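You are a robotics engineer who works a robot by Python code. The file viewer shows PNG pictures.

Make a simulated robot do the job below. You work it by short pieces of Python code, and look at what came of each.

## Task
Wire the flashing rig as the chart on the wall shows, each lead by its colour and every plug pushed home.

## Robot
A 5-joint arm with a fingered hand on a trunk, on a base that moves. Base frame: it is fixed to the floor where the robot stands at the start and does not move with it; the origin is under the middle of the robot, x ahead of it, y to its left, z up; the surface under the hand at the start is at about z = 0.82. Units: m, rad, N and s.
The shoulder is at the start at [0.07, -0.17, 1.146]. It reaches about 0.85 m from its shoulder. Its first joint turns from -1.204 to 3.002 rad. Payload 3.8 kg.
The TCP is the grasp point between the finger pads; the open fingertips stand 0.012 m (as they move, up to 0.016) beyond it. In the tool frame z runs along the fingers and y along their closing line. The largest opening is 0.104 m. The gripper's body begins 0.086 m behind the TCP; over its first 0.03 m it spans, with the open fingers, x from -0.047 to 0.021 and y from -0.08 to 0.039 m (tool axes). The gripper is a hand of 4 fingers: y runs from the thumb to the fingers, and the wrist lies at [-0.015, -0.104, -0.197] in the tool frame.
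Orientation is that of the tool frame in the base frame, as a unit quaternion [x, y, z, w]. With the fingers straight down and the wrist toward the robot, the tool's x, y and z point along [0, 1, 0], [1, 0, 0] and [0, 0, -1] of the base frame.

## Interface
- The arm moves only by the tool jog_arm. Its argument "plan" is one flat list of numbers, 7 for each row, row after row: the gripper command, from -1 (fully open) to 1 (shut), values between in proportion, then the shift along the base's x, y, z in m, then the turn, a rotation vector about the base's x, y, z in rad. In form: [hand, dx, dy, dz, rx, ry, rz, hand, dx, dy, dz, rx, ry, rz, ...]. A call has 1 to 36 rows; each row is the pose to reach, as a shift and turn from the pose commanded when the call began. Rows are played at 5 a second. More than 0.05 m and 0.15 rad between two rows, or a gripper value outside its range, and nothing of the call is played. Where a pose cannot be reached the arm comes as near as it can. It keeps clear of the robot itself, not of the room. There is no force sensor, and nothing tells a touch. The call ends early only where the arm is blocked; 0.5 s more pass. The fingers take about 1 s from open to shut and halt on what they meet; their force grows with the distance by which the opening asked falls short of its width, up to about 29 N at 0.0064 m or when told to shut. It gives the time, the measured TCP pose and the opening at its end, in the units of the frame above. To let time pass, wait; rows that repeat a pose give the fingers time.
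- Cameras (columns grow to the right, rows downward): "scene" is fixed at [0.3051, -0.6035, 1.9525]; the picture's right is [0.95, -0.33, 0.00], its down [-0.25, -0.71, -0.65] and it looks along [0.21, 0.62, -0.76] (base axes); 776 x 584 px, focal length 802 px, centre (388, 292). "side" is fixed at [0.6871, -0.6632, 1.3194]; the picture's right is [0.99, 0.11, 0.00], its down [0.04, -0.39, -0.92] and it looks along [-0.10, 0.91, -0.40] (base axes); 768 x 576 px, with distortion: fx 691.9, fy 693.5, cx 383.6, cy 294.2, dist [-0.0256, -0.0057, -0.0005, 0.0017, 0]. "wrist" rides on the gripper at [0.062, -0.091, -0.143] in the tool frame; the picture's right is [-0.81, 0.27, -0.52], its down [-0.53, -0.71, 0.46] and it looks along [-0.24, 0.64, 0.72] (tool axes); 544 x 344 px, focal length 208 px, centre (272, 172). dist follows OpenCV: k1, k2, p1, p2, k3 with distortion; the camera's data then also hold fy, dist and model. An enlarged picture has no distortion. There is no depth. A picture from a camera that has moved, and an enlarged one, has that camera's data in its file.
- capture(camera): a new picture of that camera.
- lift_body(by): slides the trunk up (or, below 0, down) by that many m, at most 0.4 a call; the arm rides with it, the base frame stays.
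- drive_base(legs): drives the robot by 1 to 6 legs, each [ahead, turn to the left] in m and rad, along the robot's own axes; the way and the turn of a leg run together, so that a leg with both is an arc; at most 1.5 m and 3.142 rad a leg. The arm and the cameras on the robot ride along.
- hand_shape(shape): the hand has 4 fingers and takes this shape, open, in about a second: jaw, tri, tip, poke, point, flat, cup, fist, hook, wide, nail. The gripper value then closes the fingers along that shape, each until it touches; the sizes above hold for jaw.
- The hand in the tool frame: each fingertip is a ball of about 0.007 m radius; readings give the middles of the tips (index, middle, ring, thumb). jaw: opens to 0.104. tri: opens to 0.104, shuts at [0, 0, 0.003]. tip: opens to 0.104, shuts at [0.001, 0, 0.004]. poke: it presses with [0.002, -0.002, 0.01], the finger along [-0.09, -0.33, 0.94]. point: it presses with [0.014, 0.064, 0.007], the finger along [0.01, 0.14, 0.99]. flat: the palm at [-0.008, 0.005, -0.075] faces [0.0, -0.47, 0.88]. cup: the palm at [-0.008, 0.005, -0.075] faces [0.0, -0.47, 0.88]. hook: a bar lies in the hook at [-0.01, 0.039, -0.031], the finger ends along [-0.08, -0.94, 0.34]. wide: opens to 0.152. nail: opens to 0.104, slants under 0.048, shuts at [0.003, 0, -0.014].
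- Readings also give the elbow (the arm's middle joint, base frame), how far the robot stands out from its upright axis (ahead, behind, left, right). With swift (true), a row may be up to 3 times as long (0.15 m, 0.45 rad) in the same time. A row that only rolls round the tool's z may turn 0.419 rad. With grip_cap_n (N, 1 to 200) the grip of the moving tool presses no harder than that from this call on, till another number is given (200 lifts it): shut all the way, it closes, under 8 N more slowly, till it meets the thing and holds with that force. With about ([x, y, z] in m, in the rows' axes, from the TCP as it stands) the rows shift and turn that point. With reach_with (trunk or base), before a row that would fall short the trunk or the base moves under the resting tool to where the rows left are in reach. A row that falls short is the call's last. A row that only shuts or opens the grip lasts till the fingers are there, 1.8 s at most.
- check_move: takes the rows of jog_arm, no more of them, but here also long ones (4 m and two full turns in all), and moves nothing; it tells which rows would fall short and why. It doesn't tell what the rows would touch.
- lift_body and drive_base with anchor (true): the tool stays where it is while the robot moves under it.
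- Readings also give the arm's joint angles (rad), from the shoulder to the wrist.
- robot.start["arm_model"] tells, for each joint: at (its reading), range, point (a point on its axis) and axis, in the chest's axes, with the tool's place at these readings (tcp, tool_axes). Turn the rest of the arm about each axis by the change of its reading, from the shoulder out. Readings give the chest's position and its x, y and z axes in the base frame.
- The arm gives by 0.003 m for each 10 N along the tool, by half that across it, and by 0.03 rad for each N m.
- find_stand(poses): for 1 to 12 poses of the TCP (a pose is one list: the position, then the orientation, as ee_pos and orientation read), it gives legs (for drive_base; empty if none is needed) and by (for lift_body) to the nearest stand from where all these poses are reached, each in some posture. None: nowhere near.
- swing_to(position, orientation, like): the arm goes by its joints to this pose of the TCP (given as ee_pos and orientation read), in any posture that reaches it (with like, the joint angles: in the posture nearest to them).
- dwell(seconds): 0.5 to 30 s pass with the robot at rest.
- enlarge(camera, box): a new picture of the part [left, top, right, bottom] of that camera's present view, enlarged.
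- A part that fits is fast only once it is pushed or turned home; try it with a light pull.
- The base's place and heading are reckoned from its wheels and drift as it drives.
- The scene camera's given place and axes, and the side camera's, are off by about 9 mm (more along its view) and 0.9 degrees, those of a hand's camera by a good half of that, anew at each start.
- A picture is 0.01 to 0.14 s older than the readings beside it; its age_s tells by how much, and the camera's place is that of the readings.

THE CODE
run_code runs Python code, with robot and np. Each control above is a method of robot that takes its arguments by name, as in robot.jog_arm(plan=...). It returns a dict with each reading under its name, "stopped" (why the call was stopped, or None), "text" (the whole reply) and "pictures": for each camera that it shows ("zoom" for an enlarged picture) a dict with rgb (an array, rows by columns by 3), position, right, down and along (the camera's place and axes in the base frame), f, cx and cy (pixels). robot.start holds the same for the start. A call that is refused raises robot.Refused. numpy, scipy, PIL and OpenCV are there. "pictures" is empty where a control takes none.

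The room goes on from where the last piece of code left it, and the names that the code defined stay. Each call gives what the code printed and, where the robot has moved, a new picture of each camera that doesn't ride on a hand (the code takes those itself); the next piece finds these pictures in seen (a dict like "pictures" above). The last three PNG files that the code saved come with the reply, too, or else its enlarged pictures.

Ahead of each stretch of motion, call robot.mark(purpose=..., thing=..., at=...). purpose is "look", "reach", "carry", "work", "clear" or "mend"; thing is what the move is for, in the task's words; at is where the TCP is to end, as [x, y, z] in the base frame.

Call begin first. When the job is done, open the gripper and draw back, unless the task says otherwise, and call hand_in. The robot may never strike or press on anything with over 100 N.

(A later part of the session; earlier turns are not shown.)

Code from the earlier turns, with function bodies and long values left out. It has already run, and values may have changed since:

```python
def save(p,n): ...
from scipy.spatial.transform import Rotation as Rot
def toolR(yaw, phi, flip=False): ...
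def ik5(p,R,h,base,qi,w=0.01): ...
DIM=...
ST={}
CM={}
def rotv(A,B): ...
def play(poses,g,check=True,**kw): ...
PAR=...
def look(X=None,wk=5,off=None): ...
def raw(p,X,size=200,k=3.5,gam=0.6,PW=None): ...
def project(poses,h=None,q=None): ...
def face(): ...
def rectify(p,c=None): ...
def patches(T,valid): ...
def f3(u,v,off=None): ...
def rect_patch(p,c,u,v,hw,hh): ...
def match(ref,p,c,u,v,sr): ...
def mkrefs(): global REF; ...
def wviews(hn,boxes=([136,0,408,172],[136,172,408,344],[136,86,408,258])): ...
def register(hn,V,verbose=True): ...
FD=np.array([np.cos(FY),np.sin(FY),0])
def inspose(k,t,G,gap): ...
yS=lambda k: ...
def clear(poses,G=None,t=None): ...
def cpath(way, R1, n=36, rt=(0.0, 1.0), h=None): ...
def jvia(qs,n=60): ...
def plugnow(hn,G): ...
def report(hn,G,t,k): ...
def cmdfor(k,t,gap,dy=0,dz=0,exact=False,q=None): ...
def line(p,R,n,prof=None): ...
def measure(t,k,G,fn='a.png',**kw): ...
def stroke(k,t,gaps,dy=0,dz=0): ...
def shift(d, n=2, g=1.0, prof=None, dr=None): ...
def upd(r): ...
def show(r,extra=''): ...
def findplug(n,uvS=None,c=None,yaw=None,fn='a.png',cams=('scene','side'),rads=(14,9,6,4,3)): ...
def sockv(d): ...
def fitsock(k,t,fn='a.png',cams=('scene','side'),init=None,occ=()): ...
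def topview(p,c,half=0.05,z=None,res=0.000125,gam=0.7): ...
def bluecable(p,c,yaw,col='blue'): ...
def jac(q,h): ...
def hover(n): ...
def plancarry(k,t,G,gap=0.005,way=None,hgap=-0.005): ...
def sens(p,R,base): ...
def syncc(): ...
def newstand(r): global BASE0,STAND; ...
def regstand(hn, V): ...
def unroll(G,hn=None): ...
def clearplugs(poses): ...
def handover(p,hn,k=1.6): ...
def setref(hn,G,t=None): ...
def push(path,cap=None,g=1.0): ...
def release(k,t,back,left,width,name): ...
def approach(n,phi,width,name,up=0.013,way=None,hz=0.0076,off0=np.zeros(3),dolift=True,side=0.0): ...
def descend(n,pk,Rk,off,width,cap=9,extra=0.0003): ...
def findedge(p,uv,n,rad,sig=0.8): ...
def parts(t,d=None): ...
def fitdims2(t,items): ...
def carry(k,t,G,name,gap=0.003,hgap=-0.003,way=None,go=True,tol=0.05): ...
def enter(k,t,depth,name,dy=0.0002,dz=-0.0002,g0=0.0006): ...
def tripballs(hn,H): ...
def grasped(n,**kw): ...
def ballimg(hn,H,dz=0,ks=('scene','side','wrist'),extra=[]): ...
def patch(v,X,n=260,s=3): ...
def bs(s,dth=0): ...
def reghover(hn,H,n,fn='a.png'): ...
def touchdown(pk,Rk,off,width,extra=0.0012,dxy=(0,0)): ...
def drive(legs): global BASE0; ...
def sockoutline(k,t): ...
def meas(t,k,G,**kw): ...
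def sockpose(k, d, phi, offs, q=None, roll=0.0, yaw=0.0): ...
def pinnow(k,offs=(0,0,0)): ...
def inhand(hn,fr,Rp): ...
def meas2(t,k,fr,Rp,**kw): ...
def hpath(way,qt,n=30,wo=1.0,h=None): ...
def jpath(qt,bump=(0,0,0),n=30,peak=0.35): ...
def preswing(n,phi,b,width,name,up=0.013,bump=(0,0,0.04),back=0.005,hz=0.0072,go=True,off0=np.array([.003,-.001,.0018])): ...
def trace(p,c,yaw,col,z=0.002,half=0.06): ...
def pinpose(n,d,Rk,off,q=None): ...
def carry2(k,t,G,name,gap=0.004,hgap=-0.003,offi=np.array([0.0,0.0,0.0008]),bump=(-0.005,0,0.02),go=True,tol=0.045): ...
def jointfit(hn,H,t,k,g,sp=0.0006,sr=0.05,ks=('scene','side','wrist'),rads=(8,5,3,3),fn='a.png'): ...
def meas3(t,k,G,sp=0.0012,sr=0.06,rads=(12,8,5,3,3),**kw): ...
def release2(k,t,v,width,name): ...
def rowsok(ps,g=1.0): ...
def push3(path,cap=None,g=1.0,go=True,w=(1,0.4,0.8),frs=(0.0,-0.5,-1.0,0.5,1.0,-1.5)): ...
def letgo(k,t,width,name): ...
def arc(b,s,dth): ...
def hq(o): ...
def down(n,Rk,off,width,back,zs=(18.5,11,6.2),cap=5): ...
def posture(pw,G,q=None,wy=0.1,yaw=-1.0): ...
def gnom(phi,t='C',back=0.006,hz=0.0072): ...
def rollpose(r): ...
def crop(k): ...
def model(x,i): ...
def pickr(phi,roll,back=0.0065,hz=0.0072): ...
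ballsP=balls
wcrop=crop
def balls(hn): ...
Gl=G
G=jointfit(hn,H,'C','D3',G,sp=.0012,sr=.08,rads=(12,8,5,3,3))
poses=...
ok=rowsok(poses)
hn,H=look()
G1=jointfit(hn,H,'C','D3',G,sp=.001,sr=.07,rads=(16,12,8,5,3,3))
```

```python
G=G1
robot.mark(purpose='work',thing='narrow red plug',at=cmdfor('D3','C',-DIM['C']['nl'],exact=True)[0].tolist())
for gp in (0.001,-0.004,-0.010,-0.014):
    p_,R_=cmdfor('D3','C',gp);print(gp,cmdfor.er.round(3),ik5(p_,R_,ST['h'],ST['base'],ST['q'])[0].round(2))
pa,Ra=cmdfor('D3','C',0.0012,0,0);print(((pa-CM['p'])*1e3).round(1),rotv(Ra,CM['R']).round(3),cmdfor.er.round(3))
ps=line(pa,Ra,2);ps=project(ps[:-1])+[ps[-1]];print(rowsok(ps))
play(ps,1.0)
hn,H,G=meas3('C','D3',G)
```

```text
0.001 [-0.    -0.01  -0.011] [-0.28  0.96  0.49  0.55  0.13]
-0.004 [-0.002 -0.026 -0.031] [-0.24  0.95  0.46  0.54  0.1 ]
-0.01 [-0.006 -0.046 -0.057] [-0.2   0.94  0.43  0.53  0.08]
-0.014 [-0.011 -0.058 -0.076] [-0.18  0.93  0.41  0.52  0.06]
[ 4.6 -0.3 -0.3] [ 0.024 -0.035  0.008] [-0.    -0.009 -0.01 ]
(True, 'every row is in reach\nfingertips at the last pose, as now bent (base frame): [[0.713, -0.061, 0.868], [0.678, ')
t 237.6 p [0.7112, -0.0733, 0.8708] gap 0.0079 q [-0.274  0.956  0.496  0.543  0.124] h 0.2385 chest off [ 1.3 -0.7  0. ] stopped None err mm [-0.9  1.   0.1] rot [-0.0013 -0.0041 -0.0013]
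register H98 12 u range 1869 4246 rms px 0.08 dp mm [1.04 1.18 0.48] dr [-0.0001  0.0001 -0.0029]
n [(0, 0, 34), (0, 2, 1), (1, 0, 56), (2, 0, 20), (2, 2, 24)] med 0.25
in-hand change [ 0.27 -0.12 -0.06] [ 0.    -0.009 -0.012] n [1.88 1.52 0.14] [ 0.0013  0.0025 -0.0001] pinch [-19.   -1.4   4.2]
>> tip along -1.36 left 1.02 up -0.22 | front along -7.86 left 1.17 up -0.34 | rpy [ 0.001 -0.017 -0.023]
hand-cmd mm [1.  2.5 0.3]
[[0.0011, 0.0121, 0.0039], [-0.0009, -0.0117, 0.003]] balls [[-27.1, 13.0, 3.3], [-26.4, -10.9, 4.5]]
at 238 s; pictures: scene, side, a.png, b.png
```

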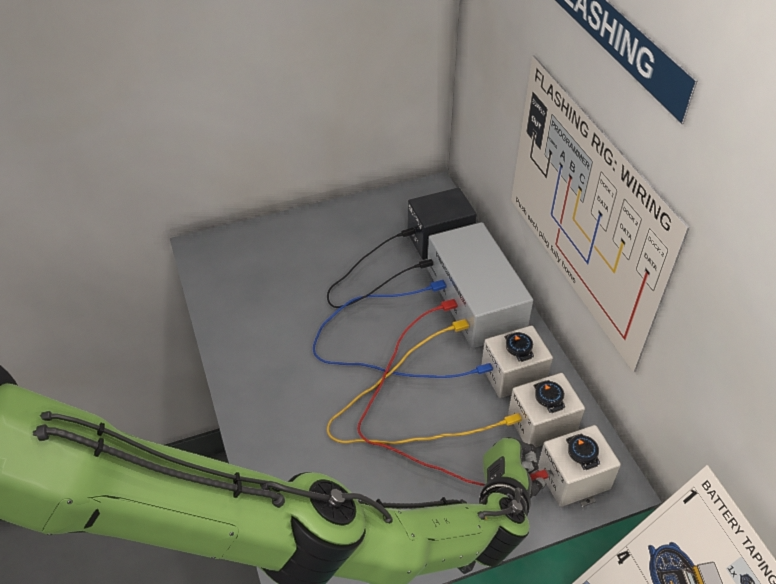

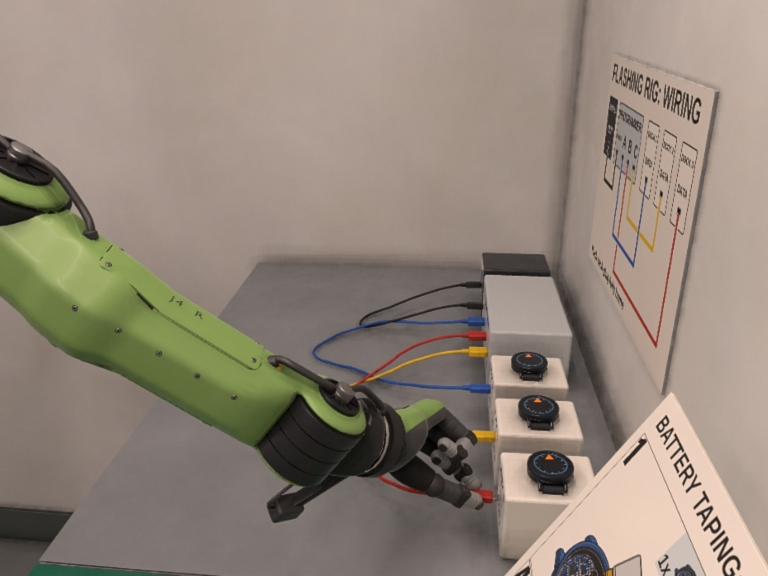

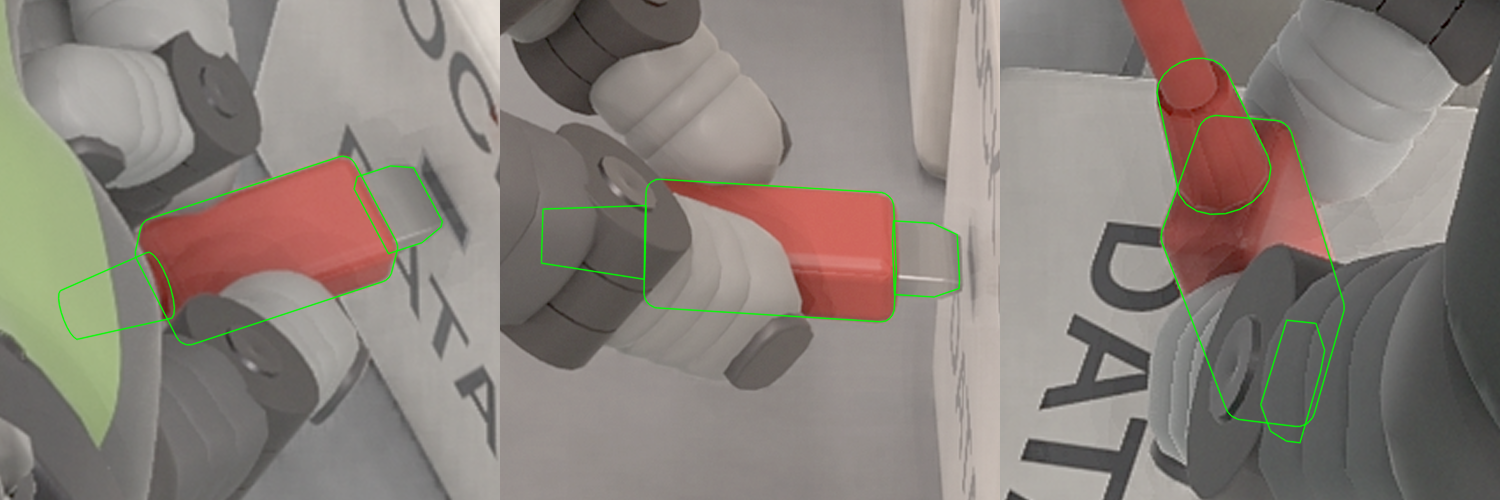

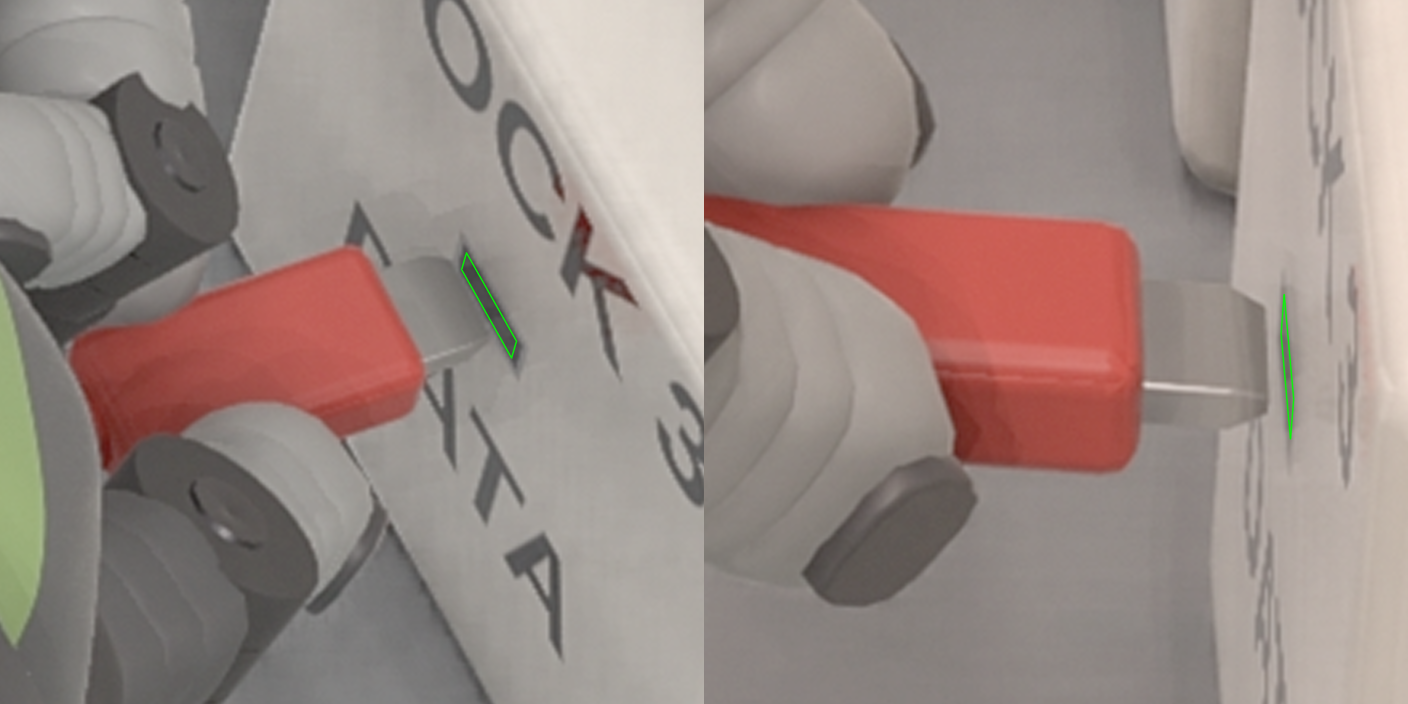

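```python
pa,Ra=cmdfor('D3','C',0.0007,-0.0003,0);print(((pa-CM['p'])*1e3).round(1),rotv(Ra,CM['R']).round(3),cmdfor.er.round(3))
play([(pa,Ra)],1.0,grip_cap_n=6.5)
hn,H,G=meas3('C','D3',G)
```

```text
[ 0.6 -1.1  0. ] [-0.003 -0.007 -0.007] [-0.002 -0.025 -0.03 ]
t 238.2 p [0.7143, -0.0752, 0.8705] gap 0.0079 q [-0.264  0.953  0.478  0.552  0.11 ] h 0.2385 chest off [ 1.2 -0.7  0.1] stopped None err mm [ 1.6  0.2 -0.2] rot [-0.0034 -0.0031  0.0028]
register H99 13 u range 1676 4246 rms px 0.06 dp mm [-0.04  1.32  0.92] dr [ 0.0022 -0.0003 -0.0006]
n [(0, 0, 32), (0, 2, 0), (1, 0, 52), (2, 0, 21), (2, 2, 21)] med 0.25
in-hand change [-0.71 -0.06  0.16] [0.007 0.022 0.031] n [0.12 1.35 0.71] [ 0.003  -0.001  -0.0001] pinch [-18.4  -1.2   4. ]
>> tip along -0.75 left -0.53 up -0.06 | front along -7.25 left -0.56 up -0.10 | rpy [ 0.003 -0.006  0.005]
hand-cmd mm [1.7 1.5 0.5]
[[0.0011, 0.0121, 0.0039], [-0.0009, -0.0117, 0.003]] balls [[-25.9, 10.8, 3.6], [-25.1, -13.1, 4.8]]
at 238 s; pictures: scene, side, a.png, b.png
```

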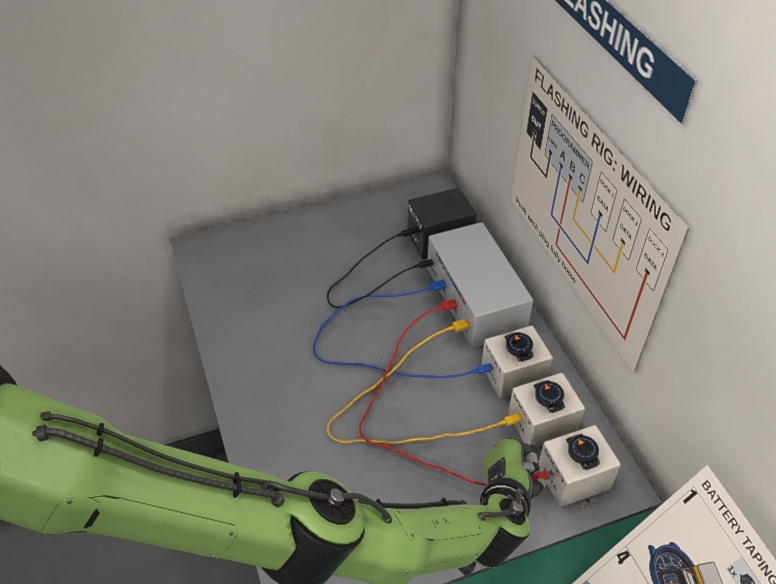

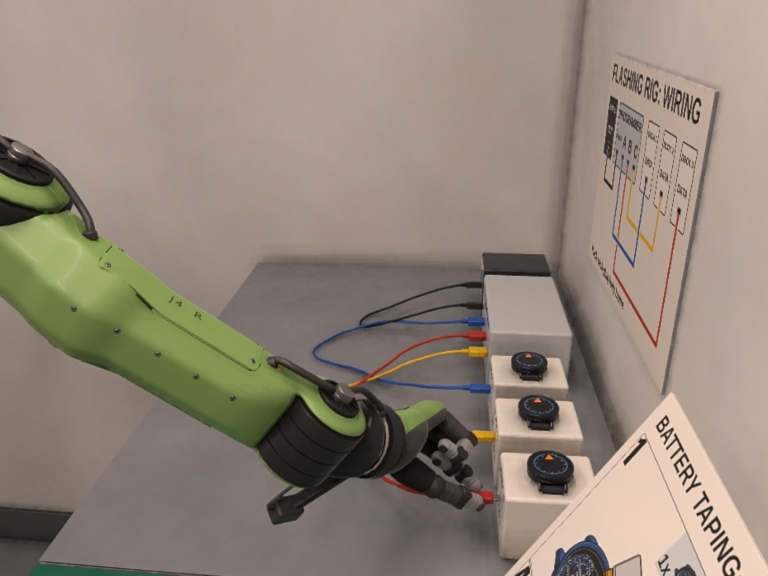

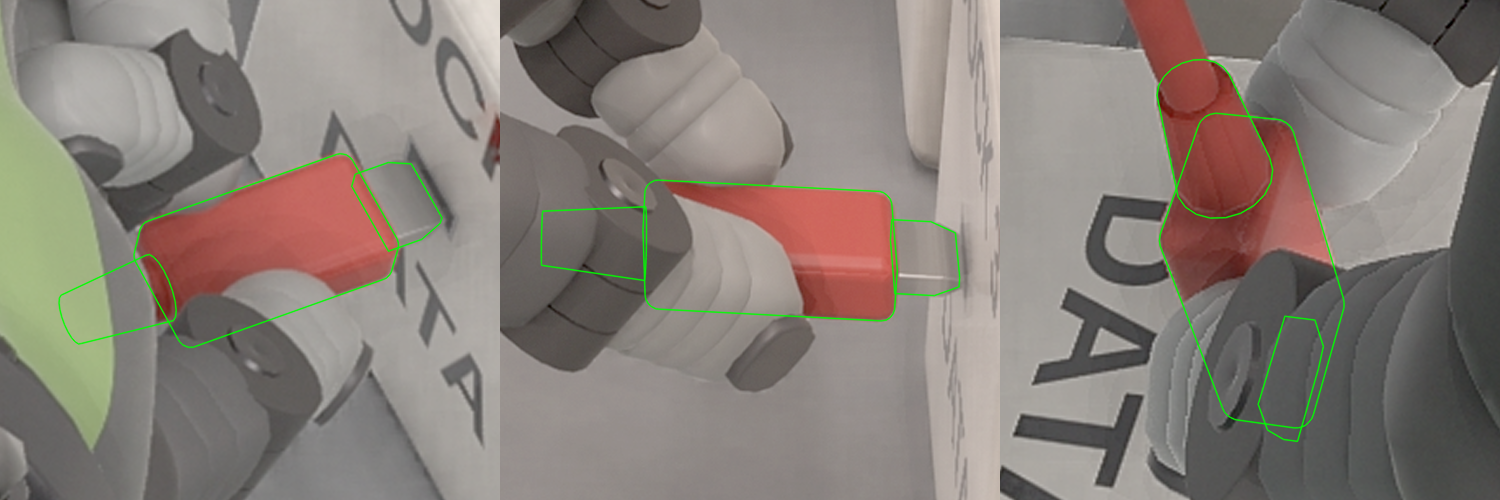

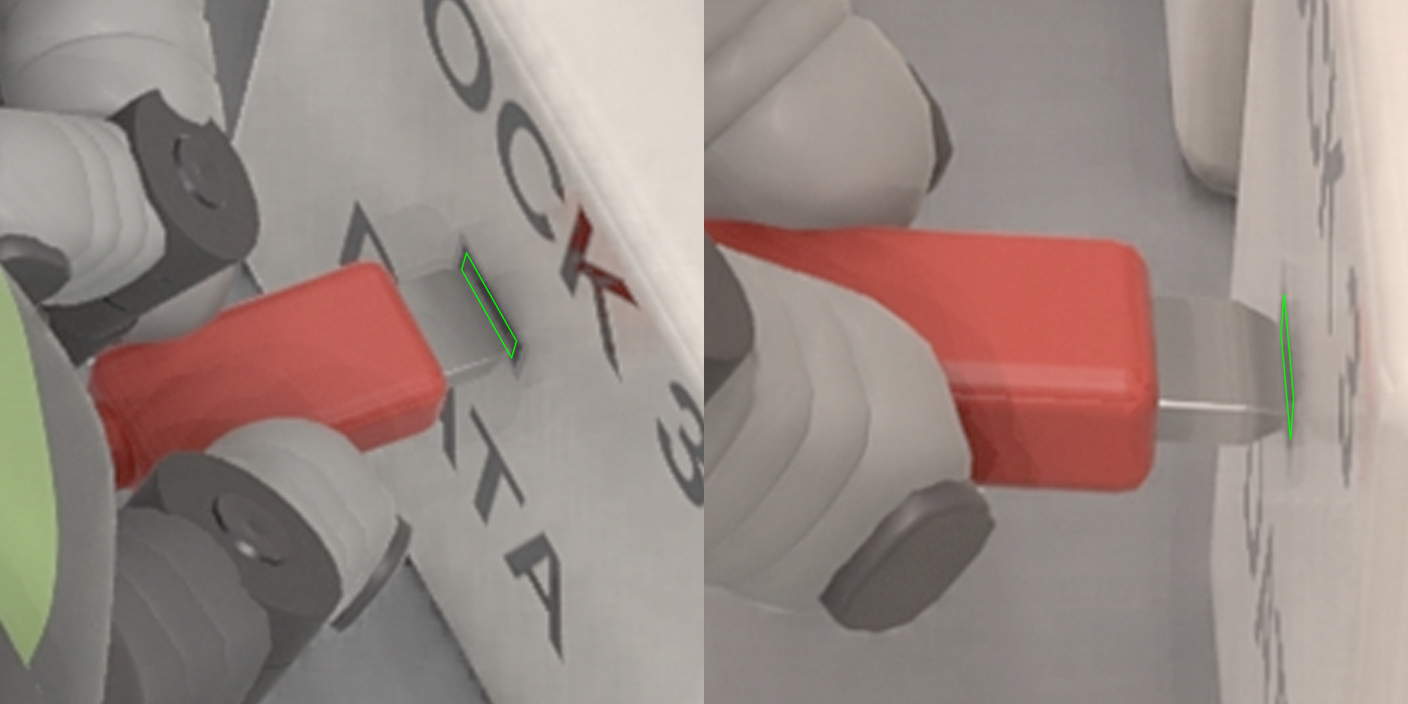

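```python
push3([(1.5,0.2,-0.15),(3.2,0.1,-0.3),(5,-0.3,-0.4)],cap=10)
hn,H,G=meas3('C','D3',G)
```

```text
0.0 True turn [-0.001 -0.031 -0.01 ] [-0.21  0.94  0.41  0.57  0.06] 
t 239.2 p [0.7175, -0.075, 0.8688] gap 0.008 q [-0.206  0.934  0.414  0.572  0.058] h 0.2376 chest off [-0.9  0.3  0.1] stopped None err mm [-0.1  0.4 -1.5] rot [ 0.002  -0.0034  0.0011]
register H100 12 u range 1309 4166 rms px 0.06 dp mm [0.01 1.69 0.65] dr [ 0.0004  0.0001 -0.0016]
n [(0, 0, 29), (0, 2, 10), (1, 0, 45), (2, 0, 14), (2, 2, 26)] med 0.24
in-hand change [-1.38  0.15 -0.3 ] [ 0.018 -0.052 -0.019] n [-0.01  1.7   0.72] [ 0.0001  0.0006 -0.0017] pinch [-16.8  -1.3   4.3]
>> tip along 1.11 left -0.79 up -0.06 | front along -5.37 left -0.61 up -0.62 | rpy [ 0.024 -0.087 -0.028]
hand-cmd mm [-0.2  2.1 -0.7]
[[0.0012, 0.0103, 0.0047], [0.0014, -0.0115, 0.0027]] balls [[-22.0, 9.4, 1.3], [-23.9, -12.4, 1.6]]
at 239 s; pictures: scene, side, a.png, b.png
```

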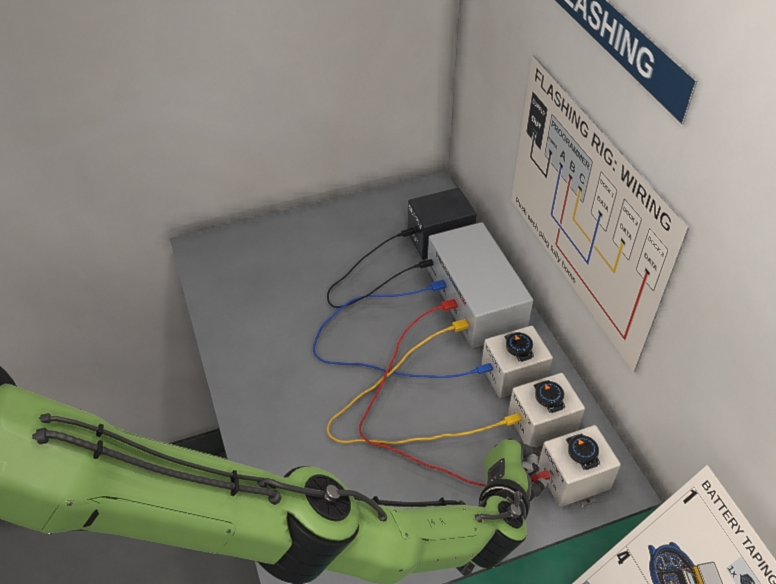

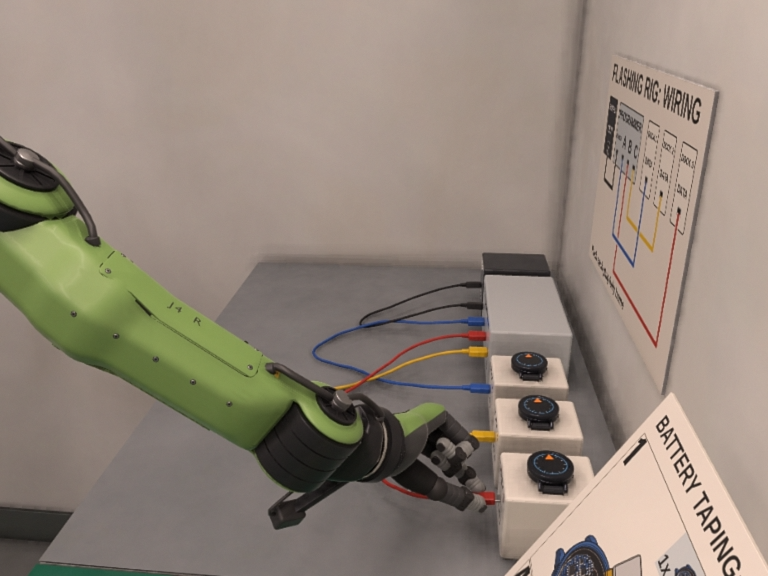

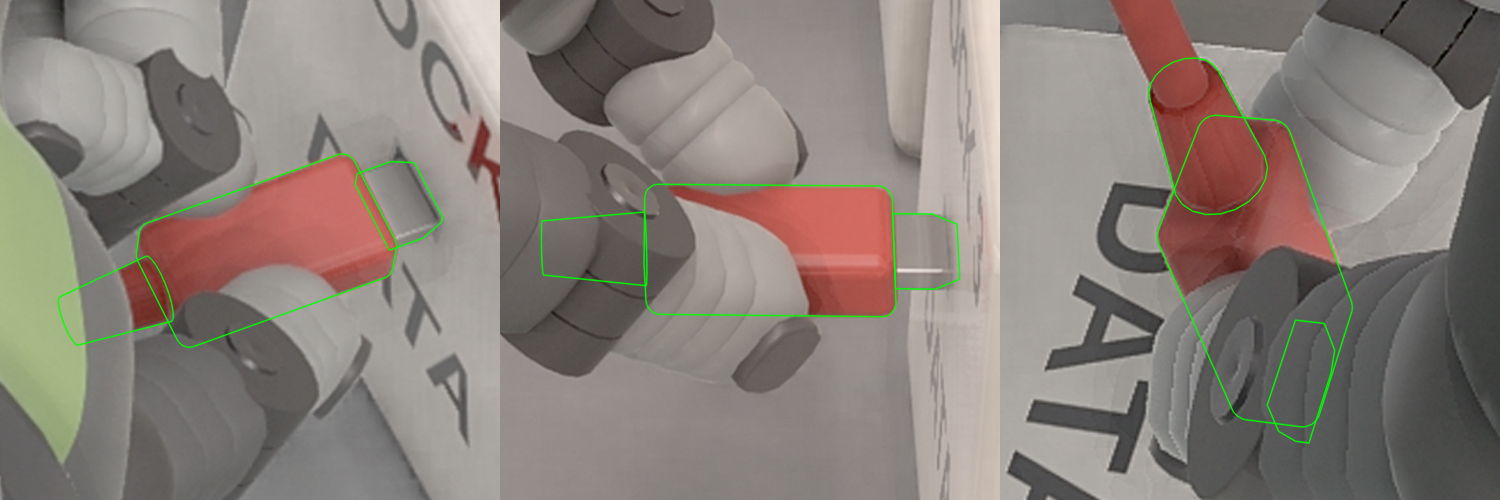

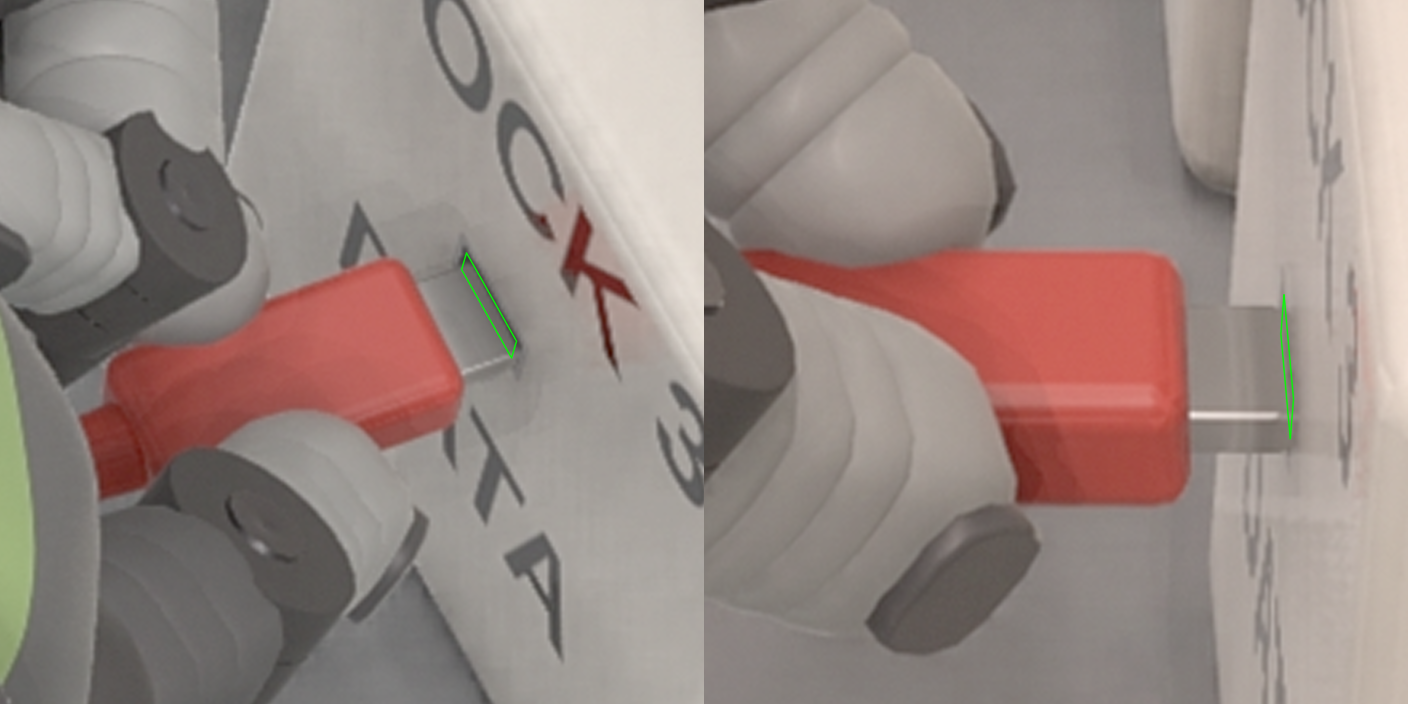

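```python
push3([(0.2,0.3,1.3),(1.8,0.3,1.9),(3.8,-0.1,2.0)],cap=13)
hn,H,G=meas3('C','D3',G)
```

```text
0.0 True turn [-0.001 -0.012 -0.004] [-0.2   0.94  0.4   0.58  0.05] 
t 240.5 p [0.7197, -0.0745, 0.872] gap 0.0076 q [-0.199  0.937  0.401  0.583  0.054] h 0.2345 chest off [-1.8 -0.7  0.1] stopped None err mm [-1.7  0.8 -0.2] rot [0.0058 0.0001 0.0065]
register H101 13 u range 1869 4246 rms px 0.06 dp mm [ 0.08  1.42 -0.19] dr [-0.0007 -0.0003 -0.0017]
n [(0, 0, 28), (0, 2, 6), (1, 0, 44), (2, 0, 15), (2, 2, 25)] med 0.25
in-hand change [-1.42  0.9  -0.  ] [ 0.005  0.11  -0.035] n [ 0.11  1.45 -0.16] [-0.0008  0.0001 -0.0016] pinch [-15.9  -2.1   4.4]
>> tip along 2.28 left -0.43 up -0.21 | front along -4.21 left -0.05 up -0.12 | rpy [ 0.033  0.015 -0.058]
hand-cmd mm [-1.6  2.2 -0.4]
[[0.0003, 0.0122, 0.0045], [0.0015, -0.0101, 0.0034]] balls [[-19.2, 11.4, 4.6], [-21.0, -10.9, 3.5]]
at 240 s; pictures: scene, side, a.png, b.png
```

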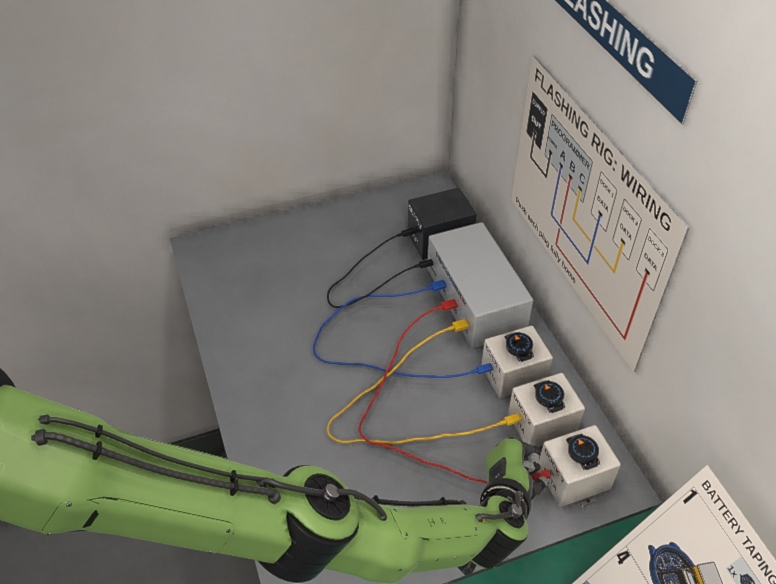

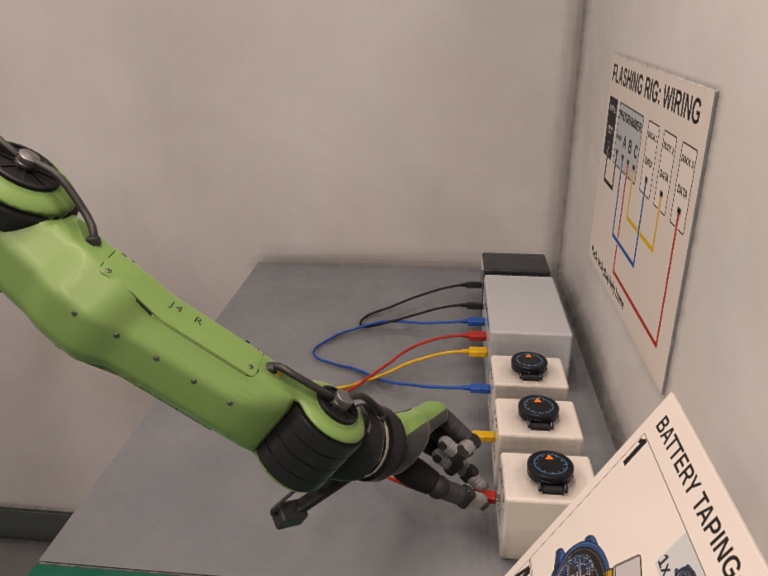

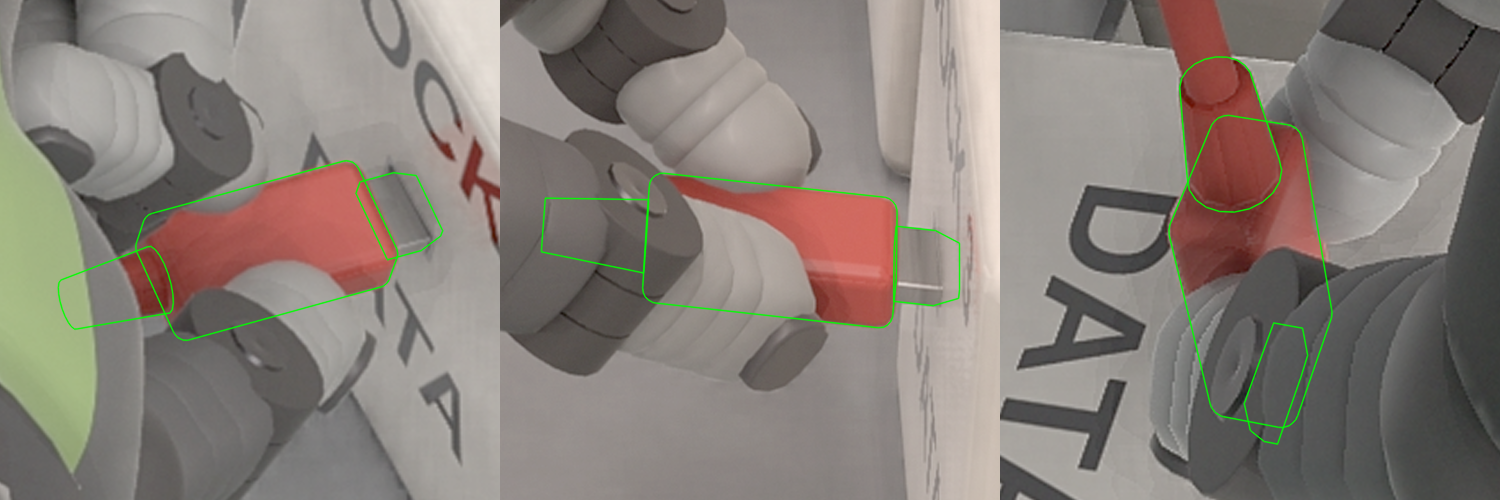

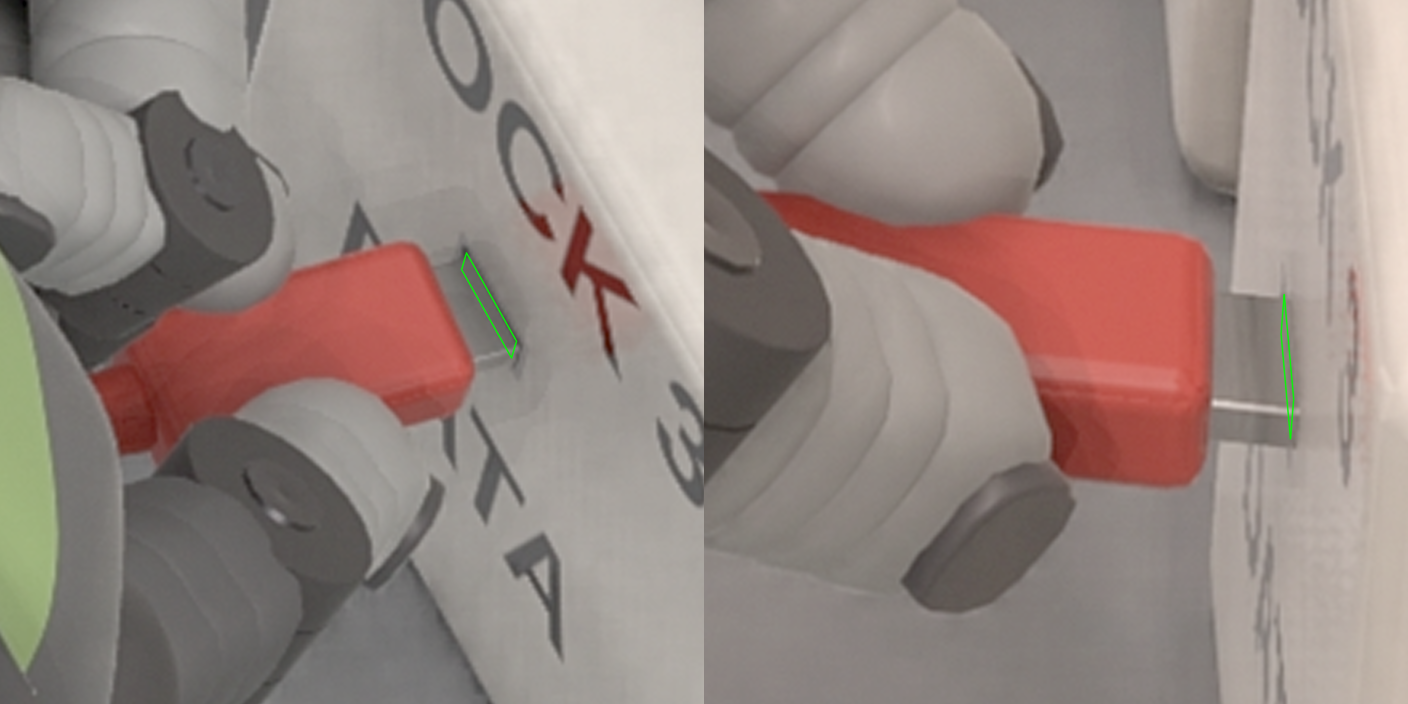

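```python
push3([(1.4,-1.0,-0.1),(3.4,-1.7,-0.3),(5.6,-2.2,-0.4)],cap=17)
hn,H,G=meas3('C','D3',G)
```

```text
0.0 True turn [-0.002 -0.024 -0.01 ] [-0.16  0.93  0.35  0.6   0.02] 
t 241.6 p [0.7238, -0.0758, 0.8725] gap 0.0083 q [-0.155  0.927  0.347  0.6    0.016] h 0.2345 chest off [-1.6 -0.4  0.3] stopped None err mm [-3.3  1.4  0.7] rot [ 0.0053 -0.0021  0.0021]
register H102 14 u range 1309 4166 rms px 0.09 dp mm [ 0.12  1.79 -0.18] dr [0.0014 0.0001 0.001 ]
n [(0, 0, 28), (0, 2, 13), (1, 0, 42), (2, 0, 16), (2, 2, 18)] med 0.26
in-hand change [-0.4  -0.36 -0.04] [-0.082  0.044  0.076] n [ 0.33  1.93 -0.21] [0.0015 0.0006 0.0016] pinch [-15.9  -2.3   4.3]
>> tip along 6.42 left -0.30 up -0.16 | front along -0.07 left -0.34 up 0.06 | rpy [-0.047  0.033  0.006]
hand-cmd mm [-2.9  3.3  0.5]
[[0.0025, 0.0121, 0.004], [0.0015, -0.0101, 0.0034]] balls [[-16.5, 10.3, 3.7], [-16.7, -11.9, 4.0]]
at 242 s; pictures: scene, side, a.png, b.png
```

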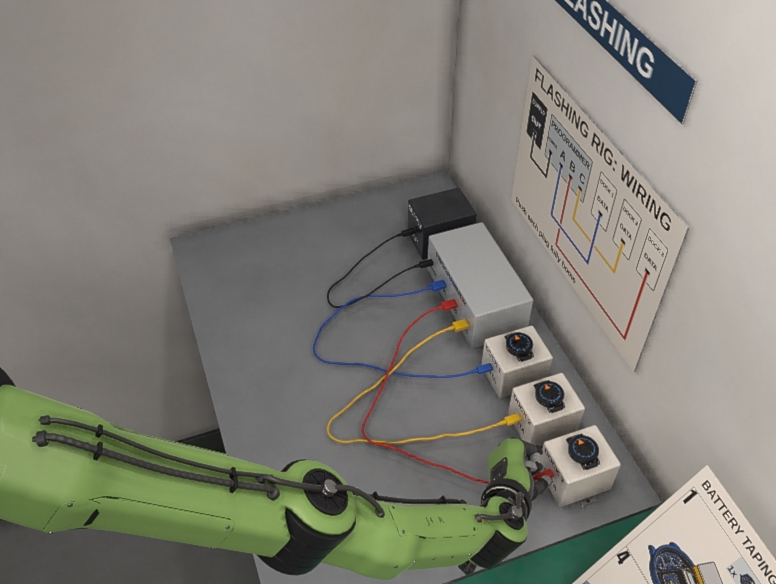

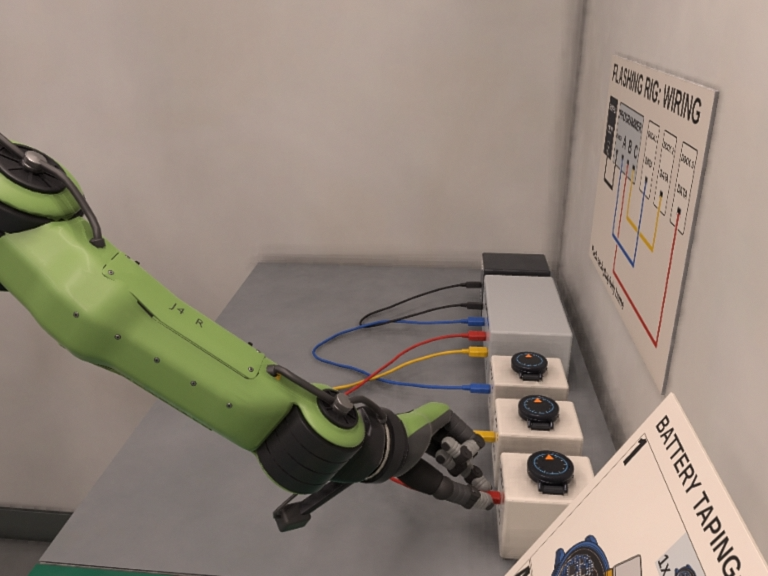

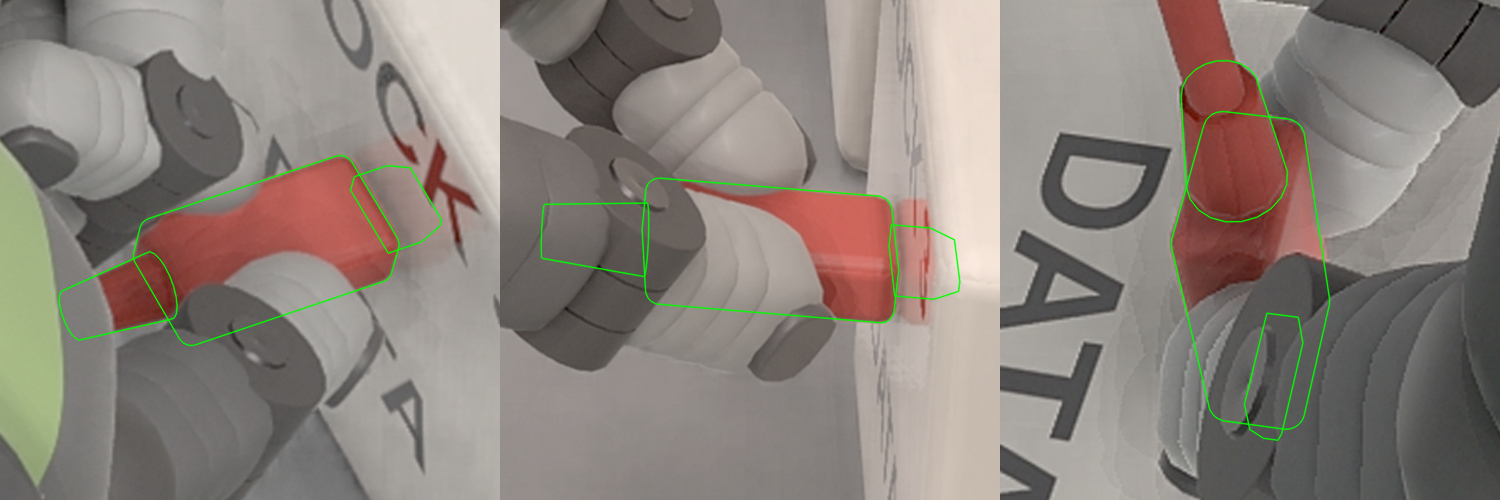

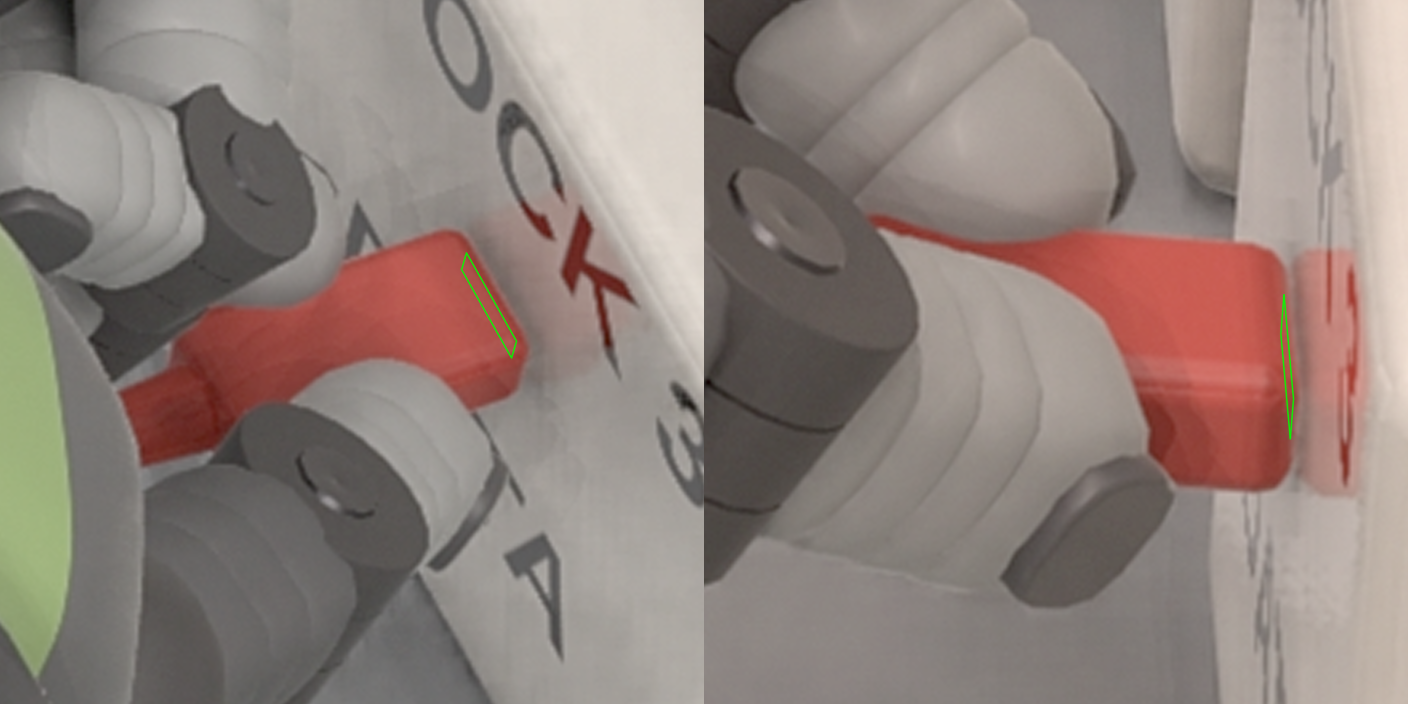

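```python
robot.mark(purpose='work',thing='narrow red plug',at=(CM['p']+sockv([-0.0056,0.0017,0])).tolist())
v=np.array((-5.6,1.7,-0.3))
push3([(1.2,-0.4,-0.2),v*.3,v*.7,v],go=False)
push3([(1.2,-0.4,-0.2),v*.3,v*.7,v])
hn,H,G=meas3('C','D3',G)
```

```text
0.0 True turn [0.001 0.038 0.011] [-0.23  0.95  0.43  0.56  0.08] 
0.0 True turn [0.001 0.038 0.011] [-0.23  0.95  0.43  0.56  0.08] 
t 242.9 p [0.7203, -0.076, 0.8711] gap 0.0075 q [-0.215  0.942  0.426  0.557  0.07 ] h 0.2381 chest off [ 0.3  0.6 -0.1] stopped None err mm [-1.2 -0.2 -0.5] rot [-0.0007 -0.0041 -0.0049]
register H103 15 u range 1309 4166 rms px 0.09 dp mm [1.68 1.71 0.59] dr [-0.0007 -0.0004 -0.0009]
n [(0, 0, 30), (0, 2, 2), (1, 0, 48), (2, 0, 21), (2, 2, 19)] med 0.24
in-hand change [ 1.68 -0.25  0.48] [-0.013 -0.063  0.008] n [2.29 2.07 0.32] [ 0.0001 -0.0003  0.0009] pinch [-17.4  -2.1   3.9]
>> tip along 6.39 left -0.18 up -0.05 | front along -0.11 left -0.32 up -0.02 | rpy [-0.066  0.005  0.021]
hand-cmd mm [ 1.1  1.8 -0.1]
[[0.0025, 0.0121, 0.004], [-0.0015, -0.0095, 0.0025]] balls [[-18.2, 10.3, 2.7], [-17.1, -11.5, 6.0]]
at 243 s; pictures: scene, side, a.png, b.png
```

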